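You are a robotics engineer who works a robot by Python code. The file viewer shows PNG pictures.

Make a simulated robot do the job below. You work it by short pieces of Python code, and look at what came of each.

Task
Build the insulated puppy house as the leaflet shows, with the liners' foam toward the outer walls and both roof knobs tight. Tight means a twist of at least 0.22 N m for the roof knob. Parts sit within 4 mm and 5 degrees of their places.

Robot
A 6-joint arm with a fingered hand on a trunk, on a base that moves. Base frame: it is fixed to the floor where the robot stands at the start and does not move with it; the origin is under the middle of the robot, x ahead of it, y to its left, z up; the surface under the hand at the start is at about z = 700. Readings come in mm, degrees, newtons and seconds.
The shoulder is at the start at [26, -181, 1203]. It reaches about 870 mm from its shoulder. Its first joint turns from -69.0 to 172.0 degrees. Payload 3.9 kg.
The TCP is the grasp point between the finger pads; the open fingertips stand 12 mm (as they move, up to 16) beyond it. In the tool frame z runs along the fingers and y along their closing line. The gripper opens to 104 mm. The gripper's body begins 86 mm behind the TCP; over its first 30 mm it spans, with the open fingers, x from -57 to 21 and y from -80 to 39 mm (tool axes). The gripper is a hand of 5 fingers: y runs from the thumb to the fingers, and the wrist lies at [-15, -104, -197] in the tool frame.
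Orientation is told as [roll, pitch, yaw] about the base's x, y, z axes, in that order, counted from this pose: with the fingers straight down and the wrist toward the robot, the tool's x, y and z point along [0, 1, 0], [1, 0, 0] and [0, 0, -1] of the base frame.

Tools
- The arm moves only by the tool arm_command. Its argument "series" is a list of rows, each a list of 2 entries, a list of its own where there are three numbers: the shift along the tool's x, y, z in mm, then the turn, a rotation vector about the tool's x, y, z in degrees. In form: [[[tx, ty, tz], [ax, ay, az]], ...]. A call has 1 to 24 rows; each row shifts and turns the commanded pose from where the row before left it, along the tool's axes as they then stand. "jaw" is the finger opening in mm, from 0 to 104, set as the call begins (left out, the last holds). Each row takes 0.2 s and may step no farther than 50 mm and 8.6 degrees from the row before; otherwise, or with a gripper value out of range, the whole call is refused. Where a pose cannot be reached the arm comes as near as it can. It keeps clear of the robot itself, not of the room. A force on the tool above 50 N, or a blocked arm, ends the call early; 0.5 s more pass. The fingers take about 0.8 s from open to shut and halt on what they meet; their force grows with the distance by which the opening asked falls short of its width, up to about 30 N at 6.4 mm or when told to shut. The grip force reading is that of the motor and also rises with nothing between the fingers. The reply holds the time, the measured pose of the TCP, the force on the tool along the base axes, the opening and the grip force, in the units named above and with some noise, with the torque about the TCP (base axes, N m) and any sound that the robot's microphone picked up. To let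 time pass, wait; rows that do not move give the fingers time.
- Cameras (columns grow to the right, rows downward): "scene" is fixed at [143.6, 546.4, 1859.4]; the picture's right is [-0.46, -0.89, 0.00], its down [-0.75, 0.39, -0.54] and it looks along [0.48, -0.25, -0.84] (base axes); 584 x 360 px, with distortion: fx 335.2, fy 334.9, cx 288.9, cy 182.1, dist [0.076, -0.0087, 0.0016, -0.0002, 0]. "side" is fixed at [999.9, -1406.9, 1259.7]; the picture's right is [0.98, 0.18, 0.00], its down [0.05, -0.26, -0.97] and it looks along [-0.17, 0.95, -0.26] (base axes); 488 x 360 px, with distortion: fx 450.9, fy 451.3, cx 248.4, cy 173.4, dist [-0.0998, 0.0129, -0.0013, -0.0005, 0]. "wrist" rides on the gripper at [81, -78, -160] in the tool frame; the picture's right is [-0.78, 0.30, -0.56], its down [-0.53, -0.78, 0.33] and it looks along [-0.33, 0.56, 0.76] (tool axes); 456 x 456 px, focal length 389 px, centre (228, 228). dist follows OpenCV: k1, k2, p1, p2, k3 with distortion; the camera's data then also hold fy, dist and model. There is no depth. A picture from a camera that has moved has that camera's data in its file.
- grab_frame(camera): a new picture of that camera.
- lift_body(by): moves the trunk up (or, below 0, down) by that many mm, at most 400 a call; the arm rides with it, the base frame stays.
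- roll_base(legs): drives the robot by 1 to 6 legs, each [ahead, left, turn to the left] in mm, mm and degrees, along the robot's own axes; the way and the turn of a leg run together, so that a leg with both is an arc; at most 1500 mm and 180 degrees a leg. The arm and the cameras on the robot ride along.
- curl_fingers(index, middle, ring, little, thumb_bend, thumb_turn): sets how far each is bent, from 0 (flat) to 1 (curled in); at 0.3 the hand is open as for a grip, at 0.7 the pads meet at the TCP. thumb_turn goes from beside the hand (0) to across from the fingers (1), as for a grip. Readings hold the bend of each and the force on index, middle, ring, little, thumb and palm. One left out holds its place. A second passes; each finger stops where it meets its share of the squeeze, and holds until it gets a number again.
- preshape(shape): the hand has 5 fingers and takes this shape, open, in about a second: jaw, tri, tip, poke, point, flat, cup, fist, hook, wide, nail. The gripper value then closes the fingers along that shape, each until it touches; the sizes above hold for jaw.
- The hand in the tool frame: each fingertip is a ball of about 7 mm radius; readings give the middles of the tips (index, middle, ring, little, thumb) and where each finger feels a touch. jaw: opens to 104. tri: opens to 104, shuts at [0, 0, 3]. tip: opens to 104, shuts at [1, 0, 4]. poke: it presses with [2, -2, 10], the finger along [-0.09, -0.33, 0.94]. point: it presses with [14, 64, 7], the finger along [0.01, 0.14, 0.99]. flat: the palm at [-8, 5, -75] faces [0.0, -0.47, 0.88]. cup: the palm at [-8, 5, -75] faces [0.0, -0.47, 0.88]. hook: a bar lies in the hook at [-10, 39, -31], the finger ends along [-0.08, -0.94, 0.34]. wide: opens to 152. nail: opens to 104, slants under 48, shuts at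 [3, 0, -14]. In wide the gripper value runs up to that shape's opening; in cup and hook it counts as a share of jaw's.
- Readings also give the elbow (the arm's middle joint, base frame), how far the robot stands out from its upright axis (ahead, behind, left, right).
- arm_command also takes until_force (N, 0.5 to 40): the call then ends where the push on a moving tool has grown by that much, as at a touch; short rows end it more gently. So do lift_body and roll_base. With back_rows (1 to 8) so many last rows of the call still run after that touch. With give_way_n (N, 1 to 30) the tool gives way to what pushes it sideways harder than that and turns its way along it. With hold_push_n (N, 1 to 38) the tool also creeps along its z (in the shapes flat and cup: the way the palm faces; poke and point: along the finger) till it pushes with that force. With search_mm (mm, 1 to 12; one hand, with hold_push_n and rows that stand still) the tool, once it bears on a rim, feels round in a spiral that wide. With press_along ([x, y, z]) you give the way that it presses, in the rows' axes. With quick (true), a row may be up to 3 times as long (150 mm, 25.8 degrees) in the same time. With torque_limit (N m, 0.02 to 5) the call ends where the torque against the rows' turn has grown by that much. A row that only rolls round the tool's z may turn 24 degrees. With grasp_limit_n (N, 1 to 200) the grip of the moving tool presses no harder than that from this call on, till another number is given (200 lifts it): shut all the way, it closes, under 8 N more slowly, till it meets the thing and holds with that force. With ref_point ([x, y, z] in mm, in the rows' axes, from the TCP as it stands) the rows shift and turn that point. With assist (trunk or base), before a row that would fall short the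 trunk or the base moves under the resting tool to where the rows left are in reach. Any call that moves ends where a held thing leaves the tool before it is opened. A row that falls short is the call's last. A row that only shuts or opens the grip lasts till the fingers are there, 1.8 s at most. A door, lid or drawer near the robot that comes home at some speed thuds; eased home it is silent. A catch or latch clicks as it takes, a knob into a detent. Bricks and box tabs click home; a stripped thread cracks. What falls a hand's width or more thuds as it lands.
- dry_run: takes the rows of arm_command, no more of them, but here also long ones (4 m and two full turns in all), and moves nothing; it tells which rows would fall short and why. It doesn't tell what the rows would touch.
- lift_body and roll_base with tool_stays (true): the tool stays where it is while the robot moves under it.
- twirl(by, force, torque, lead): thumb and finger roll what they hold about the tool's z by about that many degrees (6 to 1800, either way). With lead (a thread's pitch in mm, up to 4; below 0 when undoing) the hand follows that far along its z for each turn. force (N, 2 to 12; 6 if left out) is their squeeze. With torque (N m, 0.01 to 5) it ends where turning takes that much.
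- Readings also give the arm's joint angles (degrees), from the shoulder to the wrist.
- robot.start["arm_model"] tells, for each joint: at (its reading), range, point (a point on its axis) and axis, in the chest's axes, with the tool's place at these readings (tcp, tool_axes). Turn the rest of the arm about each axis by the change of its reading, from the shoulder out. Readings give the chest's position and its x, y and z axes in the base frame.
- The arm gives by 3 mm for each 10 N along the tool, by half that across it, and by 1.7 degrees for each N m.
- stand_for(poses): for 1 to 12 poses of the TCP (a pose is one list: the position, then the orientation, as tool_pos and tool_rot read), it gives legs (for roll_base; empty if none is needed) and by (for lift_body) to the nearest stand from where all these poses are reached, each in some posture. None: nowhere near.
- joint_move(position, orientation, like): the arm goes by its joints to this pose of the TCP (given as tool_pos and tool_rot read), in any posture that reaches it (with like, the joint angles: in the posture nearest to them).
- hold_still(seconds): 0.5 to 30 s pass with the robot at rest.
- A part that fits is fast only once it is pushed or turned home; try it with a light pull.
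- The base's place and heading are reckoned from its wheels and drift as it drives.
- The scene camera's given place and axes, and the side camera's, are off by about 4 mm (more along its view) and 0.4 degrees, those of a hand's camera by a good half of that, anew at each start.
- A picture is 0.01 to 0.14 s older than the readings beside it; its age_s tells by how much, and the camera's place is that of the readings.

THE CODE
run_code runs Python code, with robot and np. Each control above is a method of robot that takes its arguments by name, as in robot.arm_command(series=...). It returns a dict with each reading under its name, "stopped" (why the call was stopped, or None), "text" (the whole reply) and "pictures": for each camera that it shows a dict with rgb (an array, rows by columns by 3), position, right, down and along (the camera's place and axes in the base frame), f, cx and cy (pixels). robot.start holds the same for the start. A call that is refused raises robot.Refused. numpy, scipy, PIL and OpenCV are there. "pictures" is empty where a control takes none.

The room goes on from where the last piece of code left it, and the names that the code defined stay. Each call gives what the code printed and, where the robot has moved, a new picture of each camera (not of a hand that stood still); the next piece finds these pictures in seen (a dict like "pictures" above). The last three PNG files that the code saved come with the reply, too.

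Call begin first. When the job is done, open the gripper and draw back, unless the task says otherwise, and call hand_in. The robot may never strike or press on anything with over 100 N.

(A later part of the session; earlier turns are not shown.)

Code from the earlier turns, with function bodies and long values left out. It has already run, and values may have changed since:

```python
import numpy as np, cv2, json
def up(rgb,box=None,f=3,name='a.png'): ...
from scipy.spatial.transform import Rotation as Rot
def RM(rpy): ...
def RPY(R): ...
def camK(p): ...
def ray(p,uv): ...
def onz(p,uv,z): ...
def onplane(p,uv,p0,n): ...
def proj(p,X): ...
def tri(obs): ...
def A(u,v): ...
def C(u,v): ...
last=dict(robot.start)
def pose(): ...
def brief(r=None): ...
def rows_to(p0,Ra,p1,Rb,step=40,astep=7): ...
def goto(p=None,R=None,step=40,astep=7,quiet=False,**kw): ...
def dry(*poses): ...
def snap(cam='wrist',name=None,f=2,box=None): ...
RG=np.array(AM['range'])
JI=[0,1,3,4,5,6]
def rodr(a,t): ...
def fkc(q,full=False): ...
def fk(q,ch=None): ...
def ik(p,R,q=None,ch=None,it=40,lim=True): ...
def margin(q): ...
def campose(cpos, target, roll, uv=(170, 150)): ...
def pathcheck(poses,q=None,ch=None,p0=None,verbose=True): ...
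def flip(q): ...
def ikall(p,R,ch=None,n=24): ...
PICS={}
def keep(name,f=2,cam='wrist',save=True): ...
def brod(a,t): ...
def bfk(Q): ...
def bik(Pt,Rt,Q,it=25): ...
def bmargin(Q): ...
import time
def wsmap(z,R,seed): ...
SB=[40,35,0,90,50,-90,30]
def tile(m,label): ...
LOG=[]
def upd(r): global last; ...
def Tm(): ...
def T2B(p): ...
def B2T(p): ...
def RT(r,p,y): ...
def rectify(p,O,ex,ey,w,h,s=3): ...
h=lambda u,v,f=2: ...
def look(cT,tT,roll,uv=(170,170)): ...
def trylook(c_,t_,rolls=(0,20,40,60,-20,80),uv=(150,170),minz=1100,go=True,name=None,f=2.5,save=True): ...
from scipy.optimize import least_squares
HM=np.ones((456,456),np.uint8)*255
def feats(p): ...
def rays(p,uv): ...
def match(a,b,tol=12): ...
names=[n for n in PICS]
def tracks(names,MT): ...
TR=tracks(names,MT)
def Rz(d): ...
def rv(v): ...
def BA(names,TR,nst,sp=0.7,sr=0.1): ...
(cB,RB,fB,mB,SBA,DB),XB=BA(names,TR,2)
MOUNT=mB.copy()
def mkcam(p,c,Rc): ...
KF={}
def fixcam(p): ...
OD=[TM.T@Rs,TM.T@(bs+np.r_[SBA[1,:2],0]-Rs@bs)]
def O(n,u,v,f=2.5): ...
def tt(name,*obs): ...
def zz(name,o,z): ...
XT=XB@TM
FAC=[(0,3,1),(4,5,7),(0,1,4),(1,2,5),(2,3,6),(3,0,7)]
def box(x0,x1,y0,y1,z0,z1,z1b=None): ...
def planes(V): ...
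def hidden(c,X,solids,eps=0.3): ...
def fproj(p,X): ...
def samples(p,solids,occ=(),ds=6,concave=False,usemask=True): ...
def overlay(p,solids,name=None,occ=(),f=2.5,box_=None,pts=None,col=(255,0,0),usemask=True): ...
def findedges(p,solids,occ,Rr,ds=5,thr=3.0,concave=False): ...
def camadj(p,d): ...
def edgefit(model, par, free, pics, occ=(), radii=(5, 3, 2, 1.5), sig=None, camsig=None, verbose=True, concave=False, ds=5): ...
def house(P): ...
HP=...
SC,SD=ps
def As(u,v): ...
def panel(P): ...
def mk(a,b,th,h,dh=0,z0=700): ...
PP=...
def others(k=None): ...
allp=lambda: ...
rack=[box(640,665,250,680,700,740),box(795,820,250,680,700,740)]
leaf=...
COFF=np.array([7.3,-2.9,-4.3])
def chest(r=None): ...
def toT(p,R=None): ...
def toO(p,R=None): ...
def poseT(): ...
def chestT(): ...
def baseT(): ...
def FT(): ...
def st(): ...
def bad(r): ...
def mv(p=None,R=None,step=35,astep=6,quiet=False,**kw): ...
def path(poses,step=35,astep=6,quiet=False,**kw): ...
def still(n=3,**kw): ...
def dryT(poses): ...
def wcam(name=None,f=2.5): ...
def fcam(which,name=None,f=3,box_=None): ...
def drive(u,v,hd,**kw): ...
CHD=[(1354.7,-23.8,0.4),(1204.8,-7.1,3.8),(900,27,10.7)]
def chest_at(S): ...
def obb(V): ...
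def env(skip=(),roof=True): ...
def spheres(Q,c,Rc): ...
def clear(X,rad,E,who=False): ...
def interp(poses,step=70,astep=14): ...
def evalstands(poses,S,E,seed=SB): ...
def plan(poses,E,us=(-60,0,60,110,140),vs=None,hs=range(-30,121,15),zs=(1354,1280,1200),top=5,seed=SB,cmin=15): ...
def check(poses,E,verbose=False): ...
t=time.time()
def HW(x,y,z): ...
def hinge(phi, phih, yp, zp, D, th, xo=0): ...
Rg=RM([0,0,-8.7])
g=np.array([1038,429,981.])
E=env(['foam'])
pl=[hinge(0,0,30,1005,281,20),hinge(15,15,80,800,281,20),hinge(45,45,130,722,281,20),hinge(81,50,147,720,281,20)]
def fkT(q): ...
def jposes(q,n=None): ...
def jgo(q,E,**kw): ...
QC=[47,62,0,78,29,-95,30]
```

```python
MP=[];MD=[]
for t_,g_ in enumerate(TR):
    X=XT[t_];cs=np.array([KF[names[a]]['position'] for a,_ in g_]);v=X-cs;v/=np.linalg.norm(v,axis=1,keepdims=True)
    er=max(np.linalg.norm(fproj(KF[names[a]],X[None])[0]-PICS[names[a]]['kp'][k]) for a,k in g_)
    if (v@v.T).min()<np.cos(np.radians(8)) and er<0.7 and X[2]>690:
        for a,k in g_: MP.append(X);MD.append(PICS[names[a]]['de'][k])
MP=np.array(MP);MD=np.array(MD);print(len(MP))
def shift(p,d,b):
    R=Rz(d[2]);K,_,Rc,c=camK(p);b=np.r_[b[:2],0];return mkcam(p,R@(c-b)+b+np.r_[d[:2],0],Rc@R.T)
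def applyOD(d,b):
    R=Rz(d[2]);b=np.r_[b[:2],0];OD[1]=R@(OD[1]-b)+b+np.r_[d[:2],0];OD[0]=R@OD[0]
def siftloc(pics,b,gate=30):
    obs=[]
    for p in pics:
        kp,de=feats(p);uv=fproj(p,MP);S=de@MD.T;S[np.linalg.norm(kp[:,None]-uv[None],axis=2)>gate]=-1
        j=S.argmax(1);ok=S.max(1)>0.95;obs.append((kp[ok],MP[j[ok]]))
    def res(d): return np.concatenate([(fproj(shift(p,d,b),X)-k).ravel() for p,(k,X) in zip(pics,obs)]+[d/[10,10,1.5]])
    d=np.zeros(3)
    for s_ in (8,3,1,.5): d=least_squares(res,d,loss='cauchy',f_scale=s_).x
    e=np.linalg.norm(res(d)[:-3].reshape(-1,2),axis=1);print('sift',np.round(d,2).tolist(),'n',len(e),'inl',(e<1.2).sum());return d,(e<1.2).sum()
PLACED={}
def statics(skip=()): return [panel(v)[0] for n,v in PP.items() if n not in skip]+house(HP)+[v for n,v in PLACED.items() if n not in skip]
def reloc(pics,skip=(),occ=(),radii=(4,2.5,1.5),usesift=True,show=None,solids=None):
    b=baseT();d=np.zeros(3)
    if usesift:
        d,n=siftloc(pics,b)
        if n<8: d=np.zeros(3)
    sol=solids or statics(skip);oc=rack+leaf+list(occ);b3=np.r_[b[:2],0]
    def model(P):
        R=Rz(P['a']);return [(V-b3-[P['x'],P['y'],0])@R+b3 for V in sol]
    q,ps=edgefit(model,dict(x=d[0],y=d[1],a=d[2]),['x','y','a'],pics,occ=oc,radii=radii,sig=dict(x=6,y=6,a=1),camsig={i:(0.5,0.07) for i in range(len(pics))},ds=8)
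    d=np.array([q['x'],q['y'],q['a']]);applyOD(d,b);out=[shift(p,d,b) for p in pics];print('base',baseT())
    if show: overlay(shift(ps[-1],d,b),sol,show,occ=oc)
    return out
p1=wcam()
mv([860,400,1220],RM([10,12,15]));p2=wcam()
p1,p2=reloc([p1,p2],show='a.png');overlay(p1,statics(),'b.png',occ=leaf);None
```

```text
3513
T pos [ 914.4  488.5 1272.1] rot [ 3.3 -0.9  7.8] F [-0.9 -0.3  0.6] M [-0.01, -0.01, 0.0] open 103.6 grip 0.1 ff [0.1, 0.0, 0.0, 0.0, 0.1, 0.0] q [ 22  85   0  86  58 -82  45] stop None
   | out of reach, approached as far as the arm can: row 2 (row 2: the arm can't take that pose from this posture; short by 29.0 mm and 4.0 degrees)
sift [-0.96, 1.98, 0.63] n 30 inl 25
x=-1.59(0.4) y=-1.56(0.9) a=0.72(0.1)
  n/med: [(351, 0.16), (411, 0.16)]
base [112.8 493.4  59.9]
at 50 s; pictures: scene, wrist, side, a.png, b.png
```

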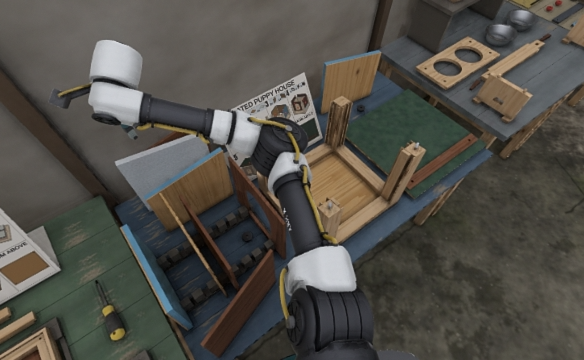

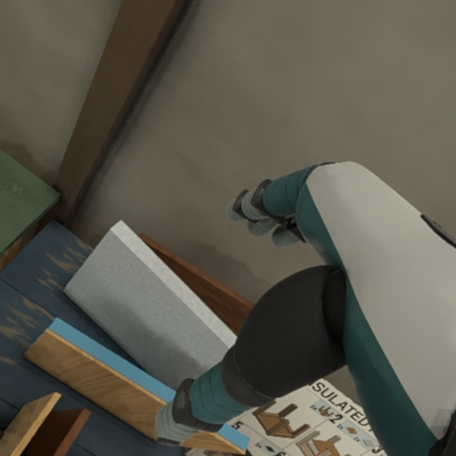

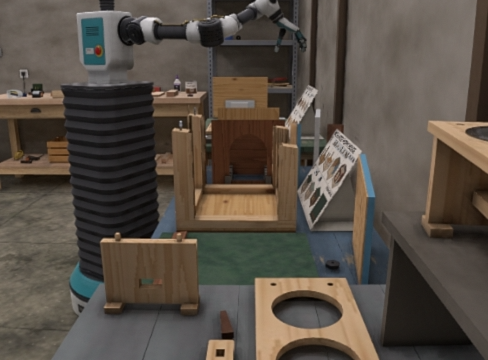

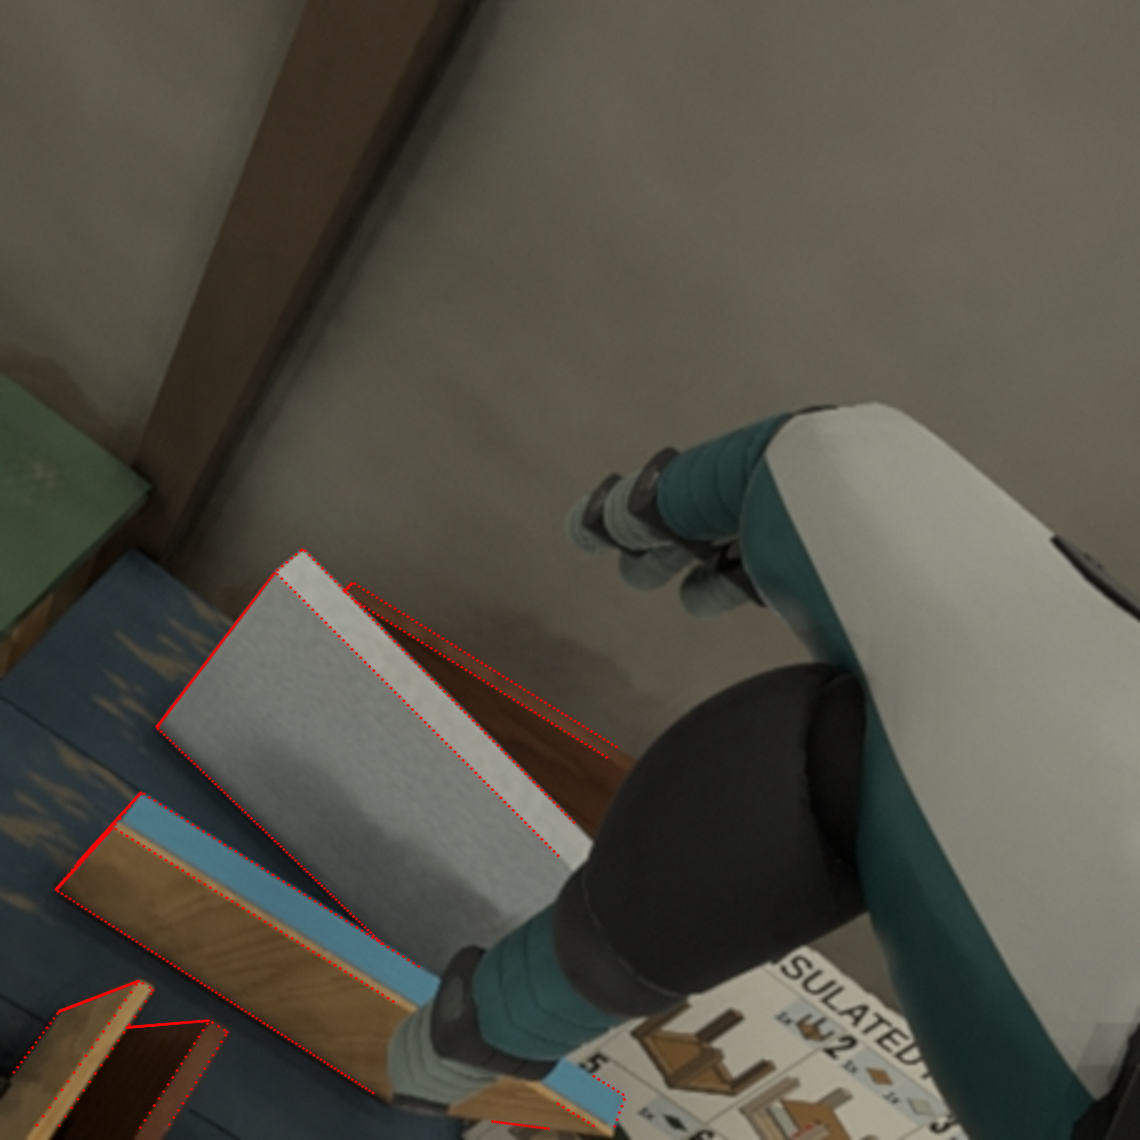

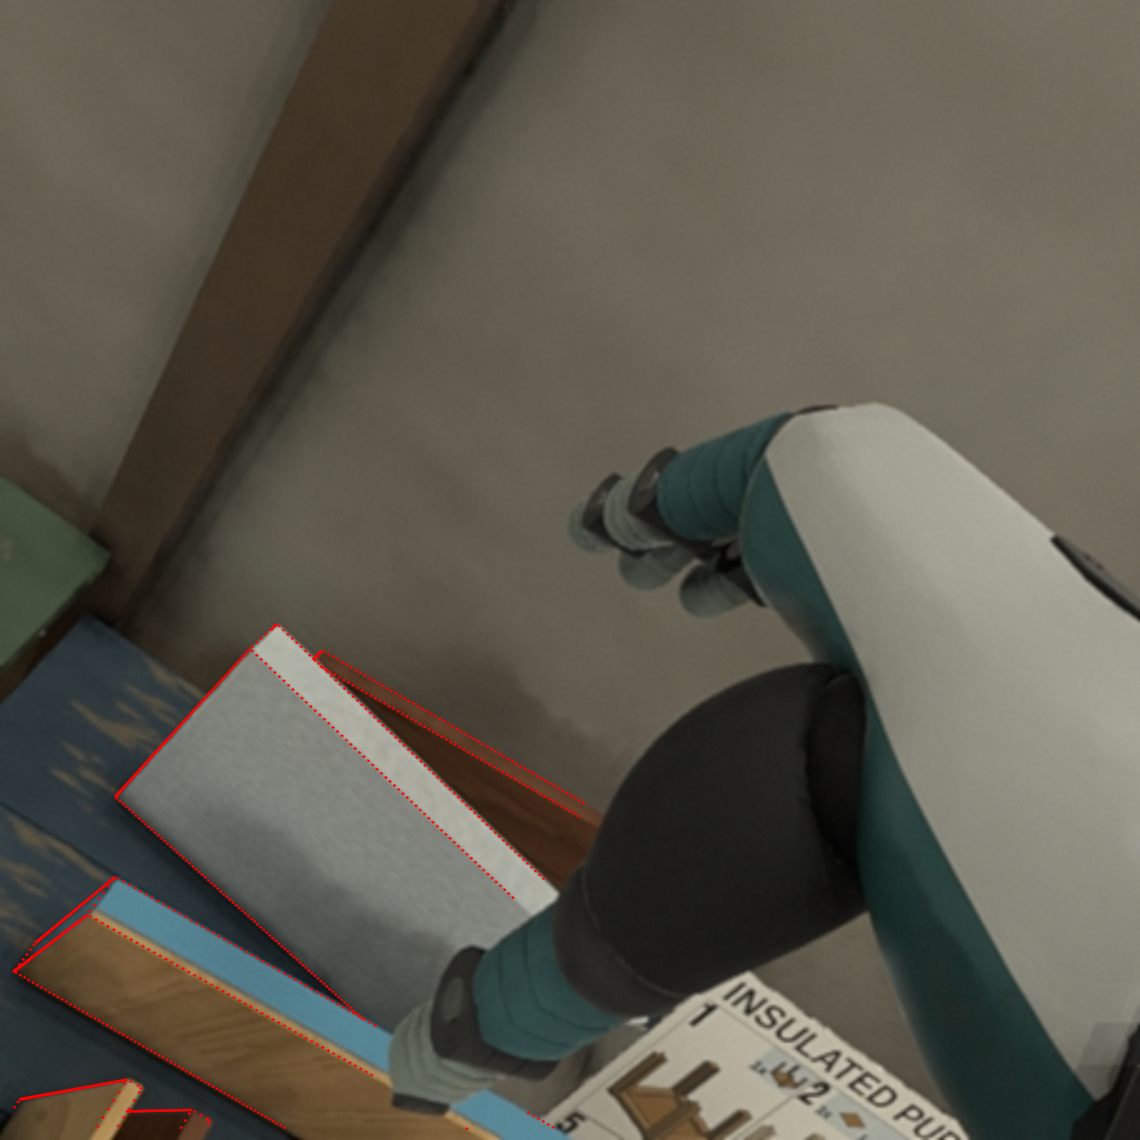

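```python
def bsv(Q):
    p,R,pts,axs=bfk(Q);J=np.concatenate([np.cross(axs,p[:,None]-pts),200*axs],2)
    return np.linalg.svd(J,compute_uv=False)[:,-1]*np.sign(np.linalg.det(J))
for q in [LOG[-1][0],LOG[-3][0],QC,[74,62,0,42,7,-88,14],[-16,94,0,50,83,-47,38],[20,26,0,70,111,-39,-88],[23,34,0,34,137,-64,-118]]+[l[0] for l in LOG[:16:2]]: print(q,bsv(np.array([q],float)))
check([([860,400,1220],RM([10,12,15]))],env(),True)
```

```text
[21.6, 84.9, 0.0, 86.3, 58.0, -82.1, 45.2] [0.7]
[44.9, 63.6, 0.0, 79.9, 31.2, -94.4, 31.6] [-32.4]
[47, 62, 0, 78, 29, -95, 30] [-34.7]
[74, 62, 0, 42, 7, -88, 14] [-22.1]
[-16, 94, 0, 50, 83, -47, 38] [6.7]
[20, 26, 0, 70, 111, -39, -88] [-42.2]
[23, 34, 0, 34, 137, -64, -118] [-23.]
[41.1, 32.6, 0.0, 107.2, 43.5, -82.6, 0.4] [-75.9]
[56.1, -0.3, 0.0, 78.7, 30.6, -106.6, -20.3] [-97.7]
[48.1, 20.7, 0.0, 104.0, 28.8, -97.5, 12.2] [-81.2]
[37.1, 57.7, 0.0, 88.6, 43.6, -103.7, 30.3] [-40.7]
[8.0, 58.8, 0.0, 85.3, 30.0, -77.8, 59.4] [-45.9]
[52.1, 48.3, 0.0, 72.1, 37.2, -103.6, 3.2] [-50.2]
[66.6, 14.7, 0.0, 63.5, 24.9, -108.1, 6.6] [-69.8]
[30.8, 40.9, 0.0, 95.7, 40.3, -108.6, 87.1] [-61.3]
[ 912.8  497.  1272.1] [ 3.3 -0.9  8.5] [ 12.  93.   0.  86.  66. -74.  49.] 0 247 ('beam', 14)
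[ 899.6  472.7 1259.1] [ 4.8  2.4 10. ] [ 23.  87.   0.  89.  66. -87.  45.] 47 226 ('post-11', 3)
[ 886.4  448.5 1246. ] [ 6.4  5.6 11.5] [ 21.  82.   0.  92.  66. -87.  49.] 93 208 ('post-11', 3)
[ 873.2  424.2 1233. ] [ 8.2  8.8 13.2] [ 19.  82.   0.  96.  70. -88.  52.] 144 204 ('post-11', 3)
[ 860.  400. 1220.] [10. 12. 15.] [ 18.  82.   0.  99.  74. -88.  55.] 188 202 ('post-11', 3)
check: margin 27 err 188.5 clear 202 ('post-11', 3) qend [ 18.  82.   0.  99.  74. -88.  55.]
at 50 s; pictures: none, as the robot has not moved
```

```python
_bm=lambda Q:np.minimum(Q-RG[:,0],RG[:,1]-Q)[:,JI].min(1)
def bmargin(Q): return np.minimum(_bm(Q),-bsv(Q)-6)
def jmove(q):
    p,R=fk(q);r=upd(robot.joint_move(position=list(map(float,p)),orientation=list(map(float,RPY(R))),like=list(map(float,q))));st()
jmove(QC)
E=env(['foam'])
pk=[(g+[0,0,60],Rg),(g,Rg),(g+[0,0,270],Rg),(g+[-40,0,305],Rg)]
plan(pk,E,us=(140,160,170),zs=(1354,1320,1280),vs=range(200,700,30),hs=range(30,100,5),top=8)
print('place');plan(pl,E,us=(60,110,140,160),zs=(1354,1320,1280,1240),vs=range(-700,-200,30),hs=range(30,100,7))
```

```text
T pos [ 930.4  518.2 1282.5] rot [ 2.1 -4.4  6.9] F [-0.3  0.6 -1.7] M [0.0, -0.04, 0.04] open 103.6 grip 0.0 ff [0.0, 0.0, 0.1, 0.0, 0.0, 0.0] q [ 46  63   0  79  30 -95  31] stop None
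  stand [ 170.  560.   55. 1354.] margin 18 clear 63 qend [ 51.  67.   0.  67.  26. -97.  28.]
  stand [ 160.  500.   60. 1354.] margin 17 clear 63 qend [ 52.  67.   0.  66.  23. -97.  31.]
  stand [ 170.  530.   55. 1354.] margin 17 clear 63 qend [ 57.  61.   0.  66.  19. -98.  26.]
  stand [ 170.  500.   55. 1354.] margin 16 clear 63 qend [ 61.  56.   0.  64.  13. -99.  26.]
  stand [ 160.  440.   60. 1320.] margin 16 clear 63 qend [ 73.  53.   0.  55.   1. -99.  22.]
  stand [ 170.  440.   55. 1320.] margin 15 clear 63 qend [  76.   45.    0.   55.   -3. -100.   22.]
  stand [ 160.  440.   65. 1354.] margin 15 clear 63 qend [ 48.  69.   0.  67.  24. -99.  36.]
  stand [ 170.  380.   60. 1320.] margin 15 clear 63 qend [  76.   45.    0.   54.   -6. -100.   25.]
place
  stand [ 160. -490.   65. 1280.] margin 14 clear 24 qend [  13.   33.    0.   52.  140.  -48. -116.]
  stand [ 160. -520.   72. 1280.] margin 14 clear 24 qend [  10.   37.    0.   50.  150.  -46. -120.]
  stand [ 160. -460.   58. 1280.] margin 13 clear 24 qend [  16.   28.    0.   52.  131.  -51. -112.]
  stand [ 160. -430.   51. 1280.] margin 13 clear 24 qend [  19.   24.    0.   51.  123.  -56. -109.]
  stand [ 160. -400.   44. 1280.] margin 12 clear 21 qend [  23.   20.    0.   48.  116.  -61. -109.]
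at 52 s; pictures: scene, wrist, side
```

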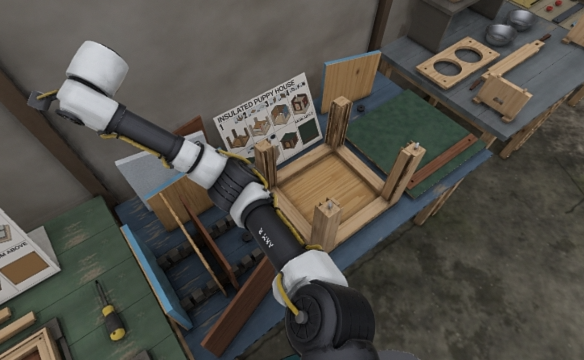

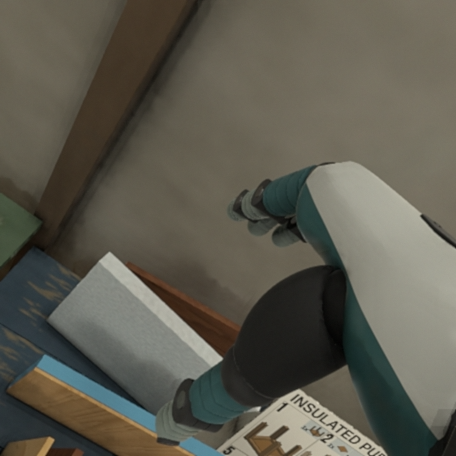

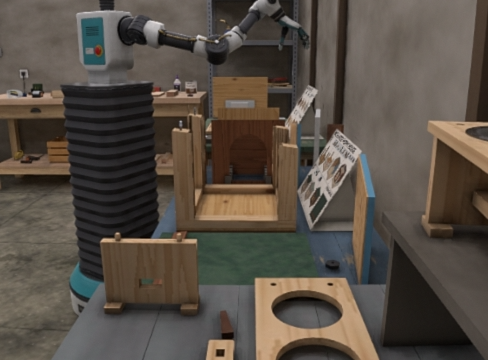

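```python
drive(162,490,58)
p1=wcam();reloc([p1])
ps_=[([1000,440,1150],RM([0,8,-5]))]
if check(ps_,env()): path(ps_,jaw=56)
p2=wcam();print(last['fingertips'])
p2,=reloc([p2],show='a.png')
```

```text
T pos [ 976.2  487.  1283.4] rot [ 2.1 -4.2  4.9] F [ 0.2  0.4 -0.1] M [-0.0, -0.03, 0.0] open 103.6 grip 0.1 ff [0.0, 0.1, 0.0, 0.1, 0.0, 0.0] q [ 46  63   0  79  30 -95  31] stop None
base [160.6 492.5  57.8]
sift [0.32, 1.92, 0.04] n 13 inl 11
x=-0.64(0.6) y=2.17(1.5) a=0.06(0.1)
  n/med: [(227, 0.12)]
base [160.  494.6  57.9]
check: margin 19 err 0.0 clear 161 ('wall', 14) qend [ 44.  59.   0.  57.  26. -88.  30.]
T pos [ 999.6  440.9 1151.3] rot [ 0.   8.  -4.9] F [0.5 0.3 0.2] M [-0.01, 0.03, 0.0] open 55.3 grip 0.0 ff [0.0, 0.0, 0.1, 0.0, 0.0, 0.1] q [ 42  60   0  59  28 -88  31] stop None
[[6.3, 34.9, 4.3], [-11.4, 35.4, 4.5], [-27.3, 36.1, -0.3], [-41.6, 36.8, -11.8], [0.0, -35.5, 2.4]]
sift [1.68, 0.79, -0.13] n 6 inl 4
x=0.91(0.5) y=-0.90(1.3) a=-0.05(0.1)
  n/med: [(341, 0.18)]
base [160.9 493.8  57.8]
at 57 s; pictures: scene, wrist, side, a.png
```

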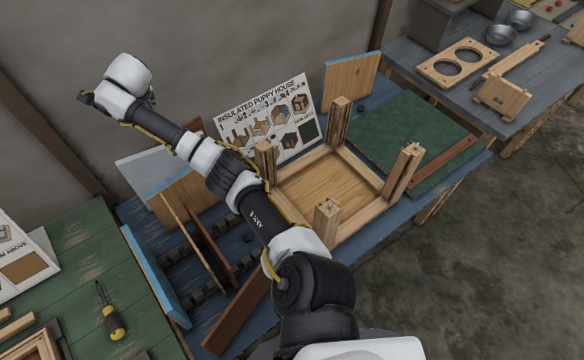

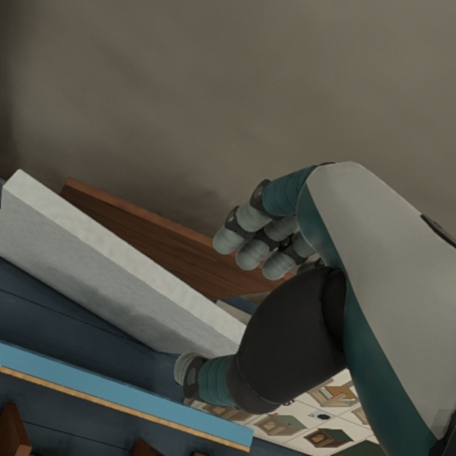

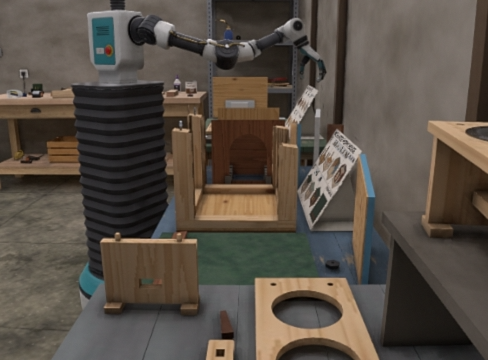

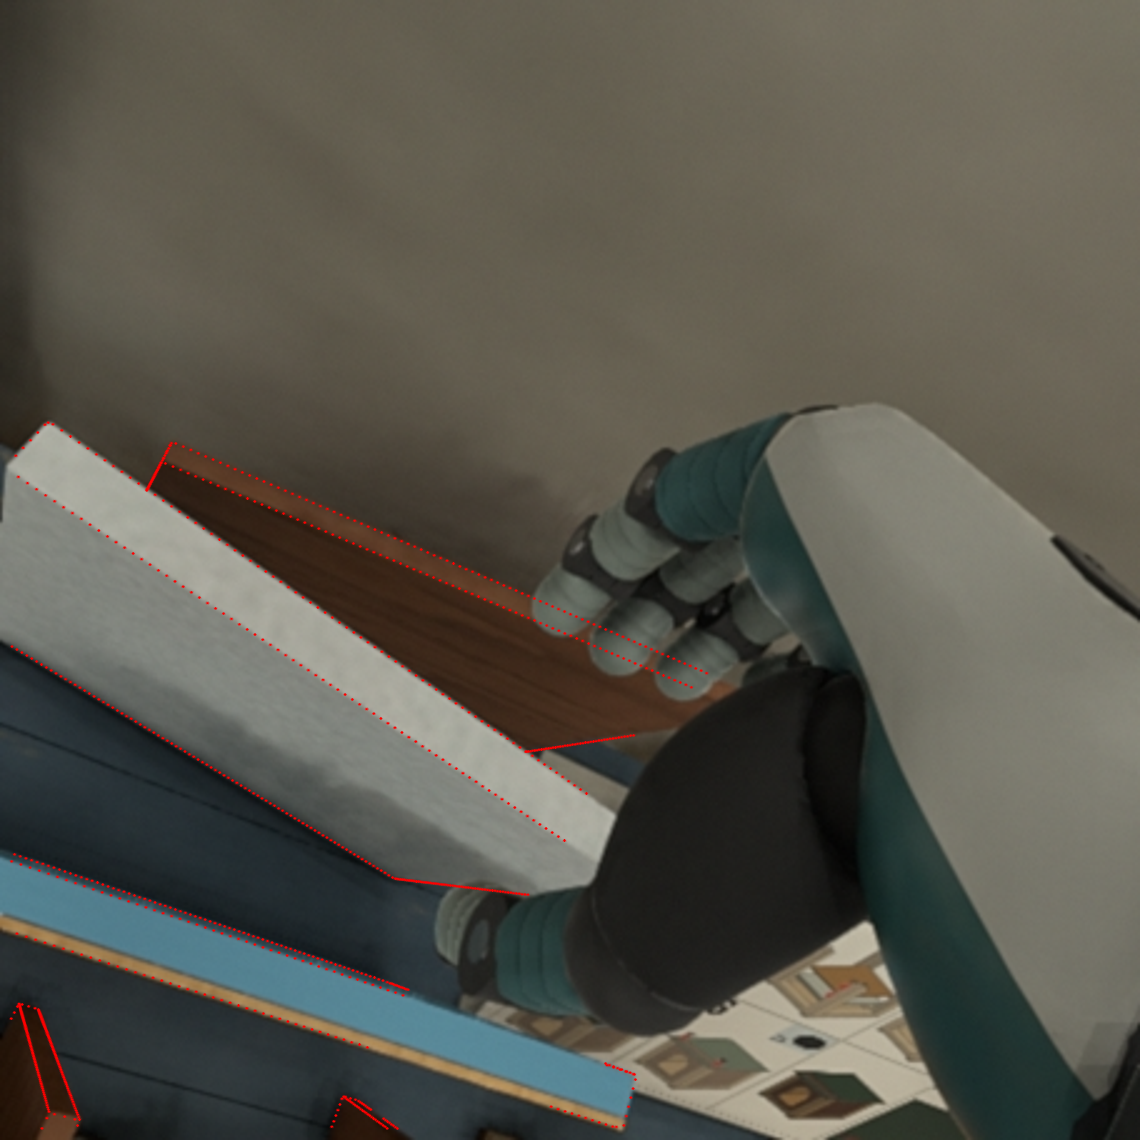

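```python
HM2=HM.copy();cv2.fillPoly(HM2,[np.array([[255,178],[222,205],[205,240],[192,275],[190,330],[168,350],[170,405],[240,425],[320,300]])],0)
_wcam=wcam
def wcam(name=None,f=2.5):
    q=_wcam(name,f);q['mask']=HM if last['opening']>95 else HM2;return q
def grip_pose(P,depth=20,along=0,flip=False,tilt=0):
    R=Rz(P['yaw'])@rv([P['lean'],0,0]);top=P['h']-P['dh']*along/P['L']
    p=R@np.array([along,0,top-depth])+[P['cx'],P['cy'],P['z0']]
    return p,RM([tilt,0,P['yaw']+(90 if flip else -90)])
gp,gR=grip_pose(PP['foam'],20);print(gp,RPY(gR))
ps_=[(gp+[0,0,60],gR),(gp,gR)]
if check(ps_,env(['foam'])):
    mv(*ps_[0]);mv(*ps_[0],quiet=True);pa=wcam();mv(gp,gR,step=15,until_force=4)
    pb=wcam();overlay(pb,statics(),'a.png',occ=leaf)
```

```text
[1037.9  429.4  980.4] [ 0.   0.  -8.7]
check: margin 21 err 0.0 clear 63 ('wall2', 14) qend [ 39.  49.   0.  34.  16. -54.  35.]
T pos [1042.4  428.5 1036.8] rot [ 0.1  0.1 -8.6] F [-0.3 -0.4 -0.6] M [0.0, 0.03, -0.02] open 55.4 grip 0.1 ff [0.1, 0.0, 0.1, 0.0, 0.0, 0.0] q [ 40  53   0  42  18 -62  34] stop None
T pos [1034.8  431.5  980.3] rot [ 0.   0.1 -8.9] F [-0.3  0.2  1.1] M [-0.0, -0.02, 0.0] open 55.4 grip 0.2 ff [0.1, 0.1, 0.0, 0.0, 0.0, 0.1] q [ 37  49   0  36  16 -55  36] stop None
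at 62 s; pictures: scene, wrist, side, a.png
```

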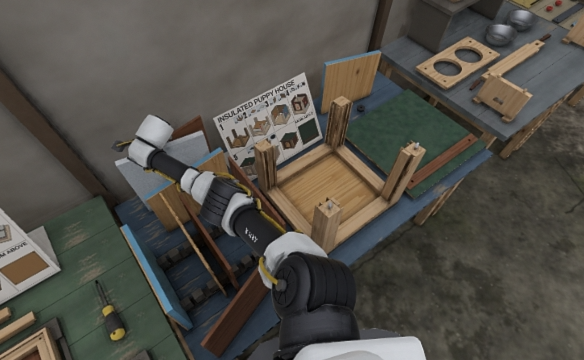

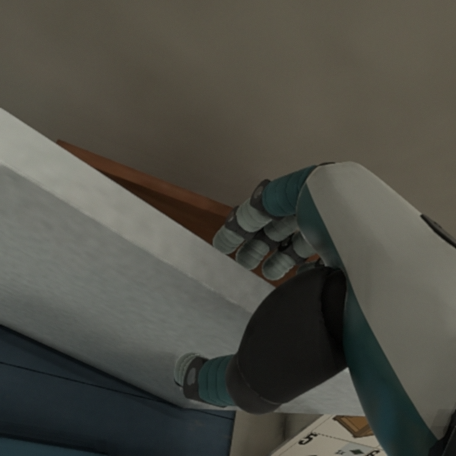

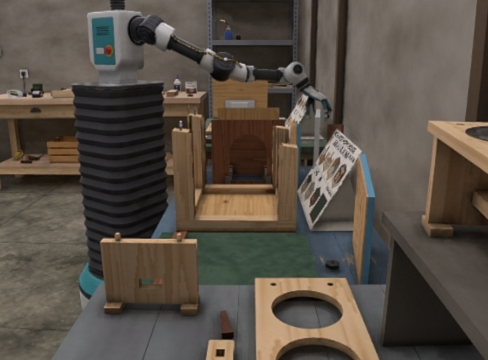

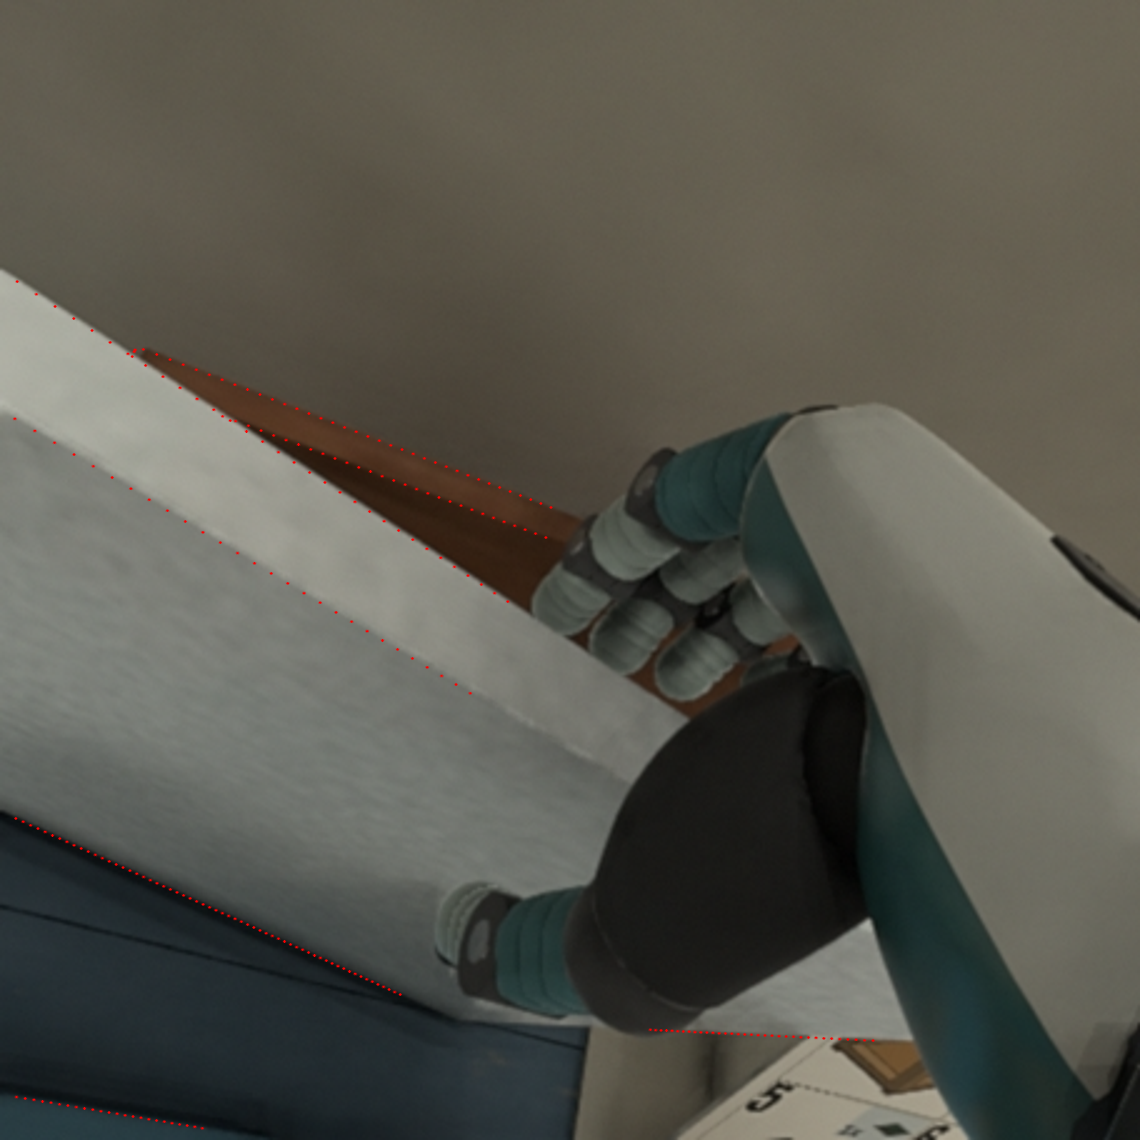

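```python
r=robot.grab_frame(camera='wrist');print(r.keys())
for i in range(5):
    upd(robot.hold_still(seconds=0.5));p,R=poseT();print(p,RPY(R),last['chest position'],last['joint angles'],last['robot x, y, heading'],FT()[0])
```

```text
dict_keys(['stopped', 'text', 'taken', 'pictures'])
[1034.8  431.1  980.4] [ 0.   0.1 -8.9] [78.7, 483.2, 1354.6] [37.2, 49.3, 0.0, 36.5, 16.1, -55.1, 36.3] [84.3, 513.0, 65.4] [-0.  -0.2 -0.4]
[1034.8  431.1  980.5] [ 0.   0.1 -8.9] [78.7, 483.1, 1354.6] [37.3, 49.3, 0.0, 36.4, 16.1, -55.1, 36.3] [84.3, 513.0, 65.4] [0.2 0.5 0.7]
[1034.8  431.1  980.5] [ 0.   0.1 -8.9] [78.7, 483.1, 1354.6] [37.3, 49.3, 0.0, 36.4, 16.1, -55.1, 36.3] [84.3, 513.0, 65.4] [ 0.1 -1.  -0.2]
[1034.8  431.1  980.5] [ 0.   0.1 -8.9] [78.7, 483.2, 1354.6] [37.3, 49.3, 0.0, 36.4, 16.1, -55.1, 36.3] [84.3, 513.0, 65.4] [-0.  -0.2  0.2]
[1034.8  431.2  980.5] [ 0.   0.1 -8.9] [78.7, 483.2, 1354.6] [37.3, 49.3, 0.0, 36.5, 16.1, -55.1, 36.3] [84.3, 513.0, 65.4] [ 0.2 -0.3 -0.2]
at 65 s; pictures: scene, wrist, side
```

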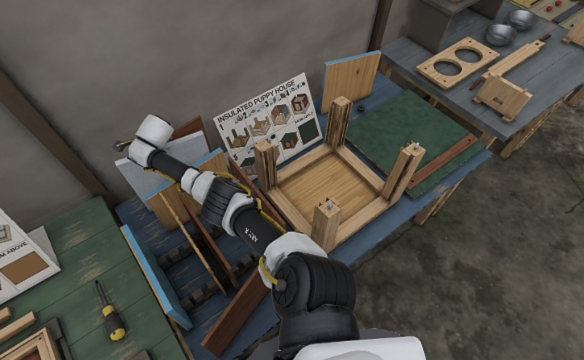

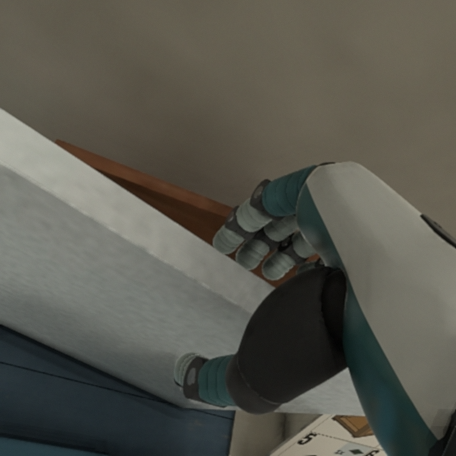

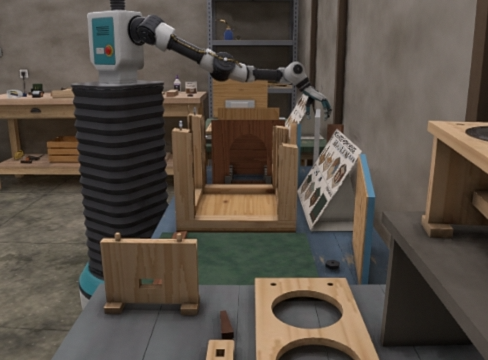

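```python
Z=[[0,0,0],[0,0,0]]
def fine(p,R,n=4,tol=0.5,quiet=True,**kw):
    p=np.array(p,float)
    for i in range(n):
        pa,Ra=poseT();e=np.linalg.norm(p-pa);ea=np.degrees(Rot.from_matrix(Ra.T@R).magnitude())
        if not quiet: print('   err',p-pa,round(ea,2))
        if e<tol and ea<0.13: break
        r=upd(robot.arm_command(series=rows_to(pa,Ra,p,R,12,3)[:21]+[Z,Z],**kw))
        if bad(r): st();return False
    return True
fine(gp,gR,quiet=False);st()
def close(lim=200,stages=()):
    for j in stages: upd(robot.arm_command(series=[Z]*2,jaw=j))
    upd(robot.arm_command(series=[Z]*4,jaw=0,grasp_limit_n=lim));st();print(last['fingertips'])
close(20,(36,28))
up(wcam()['rgb'],None,2,'a.png')
mv(gp+[0,0,20],gR,step=6);still(4)
```

```text
err [ 3.1 -1.7 -0.1] 0.24
   err [0.  1.1 0.5] 0.36
   err [-1.2 -1.9 -0.5] 0.4
   err [1.  2.4 0.3] 0.42
T pos [1038.4  430.1  980.3] rot [ 0.  -0.2 -8.5] F [-0.2  0.   0.1] M [0.0, 0.0, 0.02] open 55.4 grip 0.0 ff [0.0, 0.0, 0.0, 0.0, 0.0, 0.0] q [ 40  49   0  33  16 -53  34] stop None
   | mean force: [0.36, -0.18, 0.01]
T pos [1038.2  429.8  980.3] rot [ 0.  -0.2 -8.5] F [-0.8  0.3  1. ] M [-0.02, 0.01, 0.02] open 18.7 grip 20.0 ff [10.2, 3.4, 2.4, 0.7, 16.5, 0.1] q [ 40  49   0  33  16 -53  34] stop None
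   | mean force: [-0.15, 0.09, 0.27]
   | touch: [[5.9, 12.2, 3.8], [-11.0, 11.4, 3.7], [-26.7, 8.8, 0.2], [-43.8, 9.6, -12.4], [1.3, -8.3, 2.9]]
[[6.0, 16.9, 3.8], [-10.6, 16.7, 2.7], [-27.5, 16.4, -0.1], [-42.8, 15.1, -11.4], [0.7, -12.4, 1.4]]
T pos [1036.9  429.9 1001. ] rot [ 0.  -0.1 -8.9] F [-0.6 -0.3 -0.2] M [-0.01, 0.01, -0.03] open 18.6 grip 20.1 ff [10.2, 3.3, 2.3, 0.5, 16.4, 0.1] q [ 37  51   0  40  17 -58  36] stop None
   | touch: [[6.7, 13.3, 4.0], [-10.4, 11.2, 2.9], [-27.0, 10.1, -0.3], [-42.0, 9.3, -11.8], [0.2, -7.3, 1.6]]
T pos [1037.3  429.8 1001.3] rot [ 0.  -0.1 -8.8] F [ 0.2  0.1 -0.1] M [0.04, -0.01, -0.02] open 18.1 grip 19.6 ff [10.4, 3.3, 2.5, 0.3, 16.5, 0.0] q [ 37  51   0  40  17 -58  36] stop None
   | mean force: [-0.03, -0.09, -0.47]
   | touch: [[6.2, 11.9, 4.6], [-9.4, 11.5, 3.1], [-26.1, 9.8, 0.8], [-42.2, 9.5, -13.0], [1.4, -8.2, 2.0]]
at 74 s; pictures: scene, wrist, side, a.png
```

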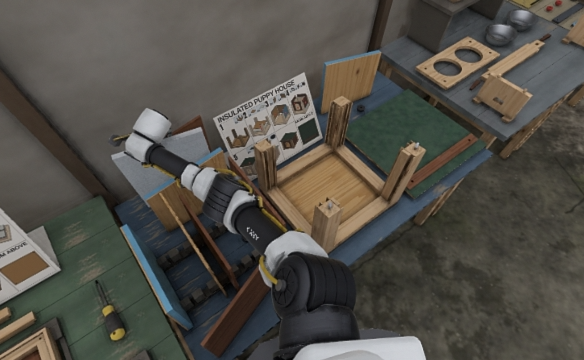

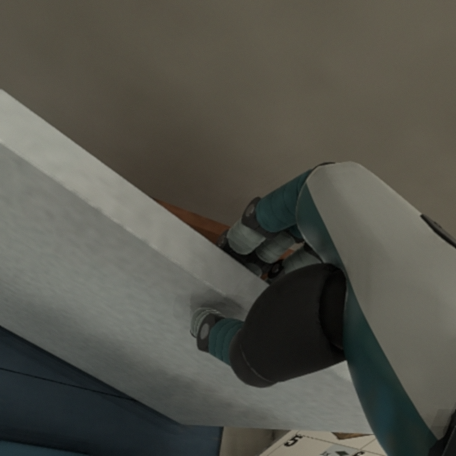

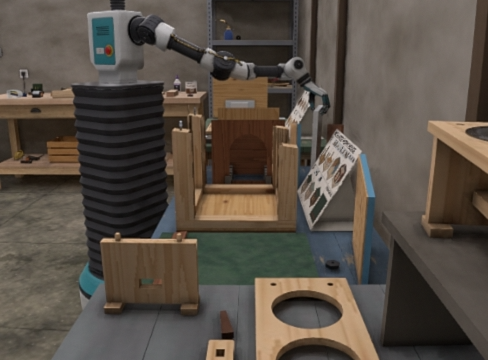

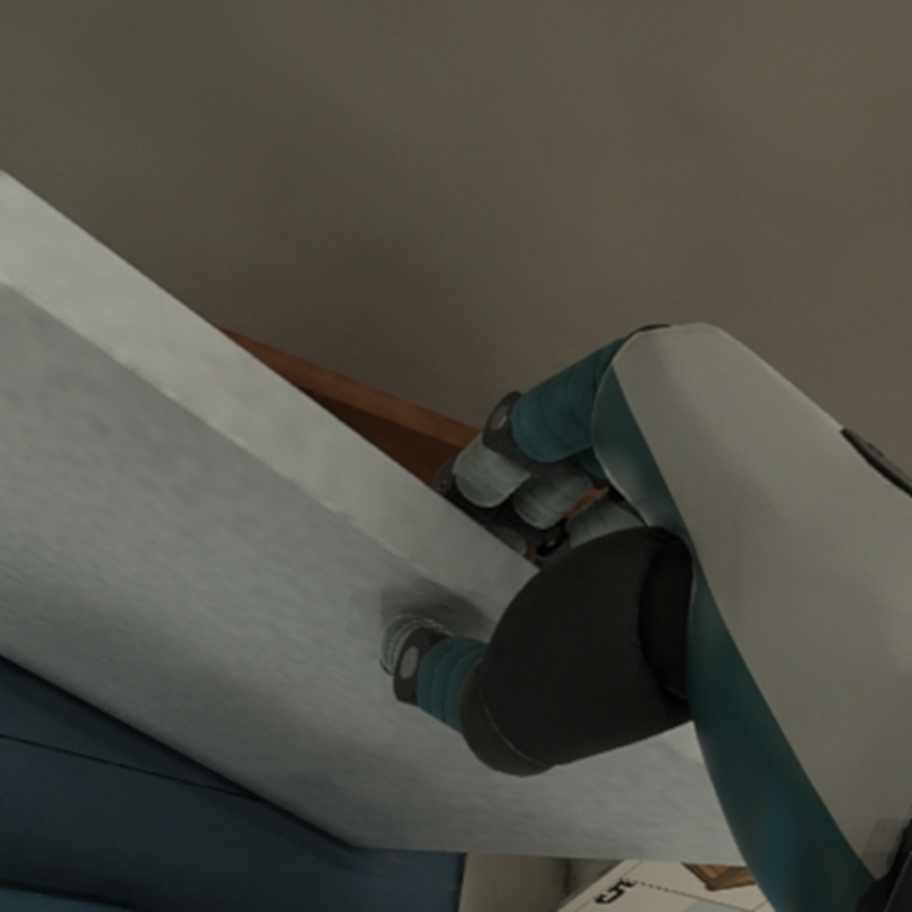

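```python
HM3=HM.copy();HM3[:]=255
cv2.fillPoly(HM3,[np.array([[310,155],[360,155],[456,225],[456,456],[365,456],[338,378],[275,394],[250,394],[225,372],[192,356],[184,325],[190,300],[225,300],[240,305],[245,290],[208,250],[212,228],[245,192]])],0)
def wcam(name=None,f=2.5):
    q=_wcam(name,f);q['mask']=HM if last['opening']>95 else (HM2 if last['opening']>30 else HM3);return q
def heldV(Hd):
    # tool frame: top edge at z=-d (middle), bottom at z=h-d ; h at -x end is h+dh/2
    V=box(-Hd['L']/2,Hd['L']/2,-Hd['th']/2,Hd['th']/2,0,Hd['h']+Hd['dh']/2,Hd['h']-Hd['dh']/2);V[:,2]=Hd['h']-Hd['d']-V[:,2]
    return V@rv([Hd['rx'],Hd['ry'],Hd['rz']]).T+[Hd['x'],Hd['y'],Hd['z']]
def heldW(Hd,tp=None):
    p,R=tp or poseT();return heldV(Hd)@R.T+p
def tooltocam(p,tp):
    K,_,Rc,c=camK(p);return mkcam(p,tp[1].T@(c-tp[0]),Rc@tp[1])
def fitheld(Hd,pics,radii=(10,6,3,1.5),skip=(),show=True,free=('x','y','z','rx','ry','rz'),sig=None):
    tp=pics[0]['tool'];ps=[tooltocam(p,p.get('tool',tp)) for p in pics];oc=[(V-tp[0])@tp[1] for V in statics(skip)+leaf]
    H2,_=edgefit(lambda P:[heldV(P)],Hd,list(free),ps,occ=oc,radii=radii,sig=sig or dict(x=3,y=3,z=2,rx=3,ry=2,rz=4),ds=4)
    if show: overlay(ps[0],[heldV(H2)],'a.png',occ=oc,f=2)
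    return H2
def mkheld(P,d,sgn=1): return dict(L=P['L'],th=P['th'],h=P['h'],dh=P['dh']*sgn,d=d,x=0,y=0,z=0,rx=0,ry=0,rz=0)
HD=mkheld(dict(L=280,th=20,h=300,dh=0),20);HD['rz']=2
w=wcam();HD=fitheld(HD,[w],skip=['foam'],radii=(14,8,4,2,1.5))
print(heldW(HD))
overlay(fcam('scene'),[heldW(HD)],'b.png',f=4,box_=(90,80,290,260));overlay(fcam('side'),[heldW(HD)],'c.png',f=4,box_=(250,50,400,220));None
```

```text
x=0.74(1.3) y=2.81(0.2) z=0.10(0.6) rx=1.17(0.0) ry=-1.20(0.2) rz=3.94(0.1)
  n/med: [(172, 0.08)]
[[ 993.4  291.   724.5]
 [1055.   564.1  718.5]
 [1074.5  559.7  718.1]
 [1012.9  286.6  724.1]
 [1000.1  296.1 1024.4]
 [1061.7  569.2 1018.4]
 [1081.2  564.8 1018. ]
 [1019.6  291.7 1024. ]]
at 74 s; pictures: a.png, b.png, c.png
```

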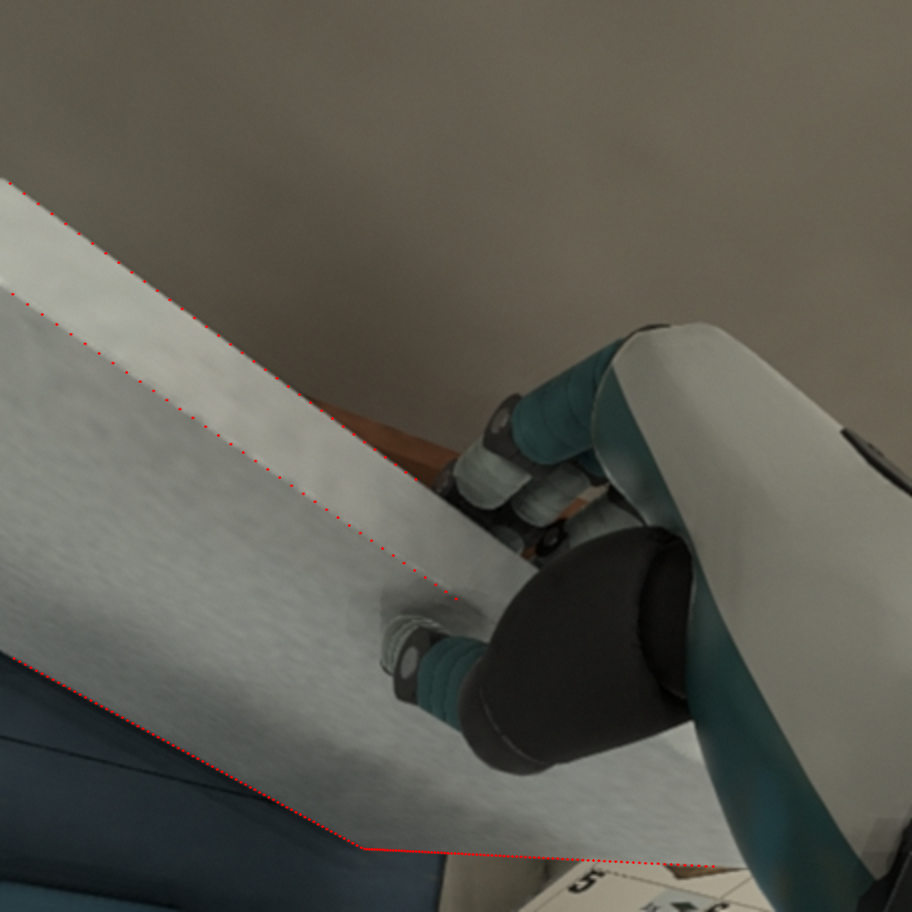

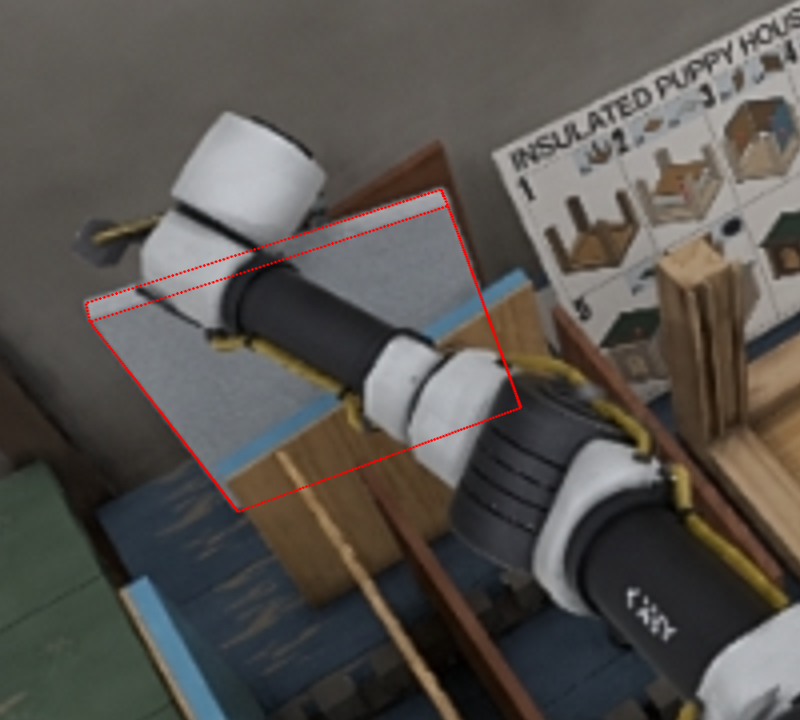

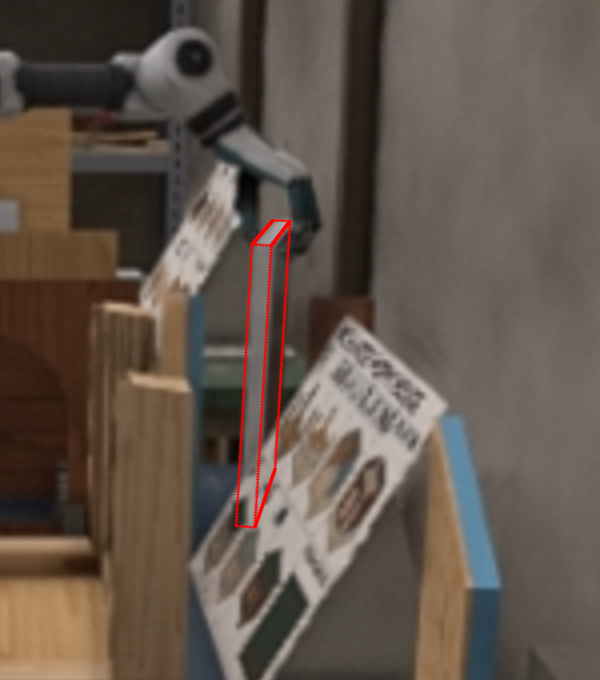

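```python
def surfpts(V,ds=15):
    P_=[]
    for a,b,c in FAC[:]:
        e1,e2=V[b]-V[a],V[c]-V[a];n1=int(np.linalg.norm(e1)/ds)+2;n2=int(np.linalg.norm(e2)/ds)+2
        s,t_=np.meshgrid(np.linspace(0,1,n1),np.linspace(0,1,n2));P_.append(V[a]+s.reshape(-1,1)*e1+t_.reshape(-1,1)*e2)
    return np.vstack(P_)
def heldclear(Hd,poses,E,start=True):
    X=surfpts(heldV(Hd));best={}
    for p,R in interp(([poseT()] if start else [])+list(poses),15,3):
        W=X@R.T+p
        for k,(Rb,lo,hi) in E.items():
            L=W@Rb.T;d=np.linalg.norm(np.maximum(np.maximum(lo-L,L-hi),0),axis=1).min();best[k]=min(best.get(k,999),d)
    o=sorted(best.items(),key=lambda x:x[1])[:4];print('held clear',[(k,round(v)) for k,v in o]);return o[0][1]
FOAM=PP.pop('foam')
ps_=[(gp+[-10,0,60],gR),(gp+[-10,0,270],gR),(gp+[-30,0,315],gR)]
E=env();heldclear(HD,ps_,E)
if check(ps_,E): path(ps_,step=15,until_force=6)
print(heldW(HD)[:4])
```

```text
held clear [('table', 17), ('wall2', 25), ('linA', 33), ('leaf2', 86)]
check: margin 19 err 0.0 clear 80 ('wall2', 14) qend [ 67.  55.   0.  56.   7. -96.  22.]
T pos [1011.5  429.  1294.8] rot [ 0.2  0.4 -9. ] F [ 0.   0.1 -0.5] M [-0.02, -0.02, -0.01] open 17.7 grip 20.4 ff [10.5, 2.7, 1.4, 1.5, 16.1, 0.1] q [ 68  55   0  54   6 -96  22] stop None
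   | touch: [[7.0, 11.6, 4.1], [-10.6, 10.7, 3.6], [-27.3, 9.8, -0.2], [-42.3, 9.5, -12.1], [-0.3, -8.3, 1.9]]
[[ 964.9  291.7 1017.7]
 [1027.4  564.6 1012.5]
 [1046.9  560.1 1012. ]
 [ 984.4  287.3 1017.2]]
at 87 s; pictures: scene, wrist, side
```

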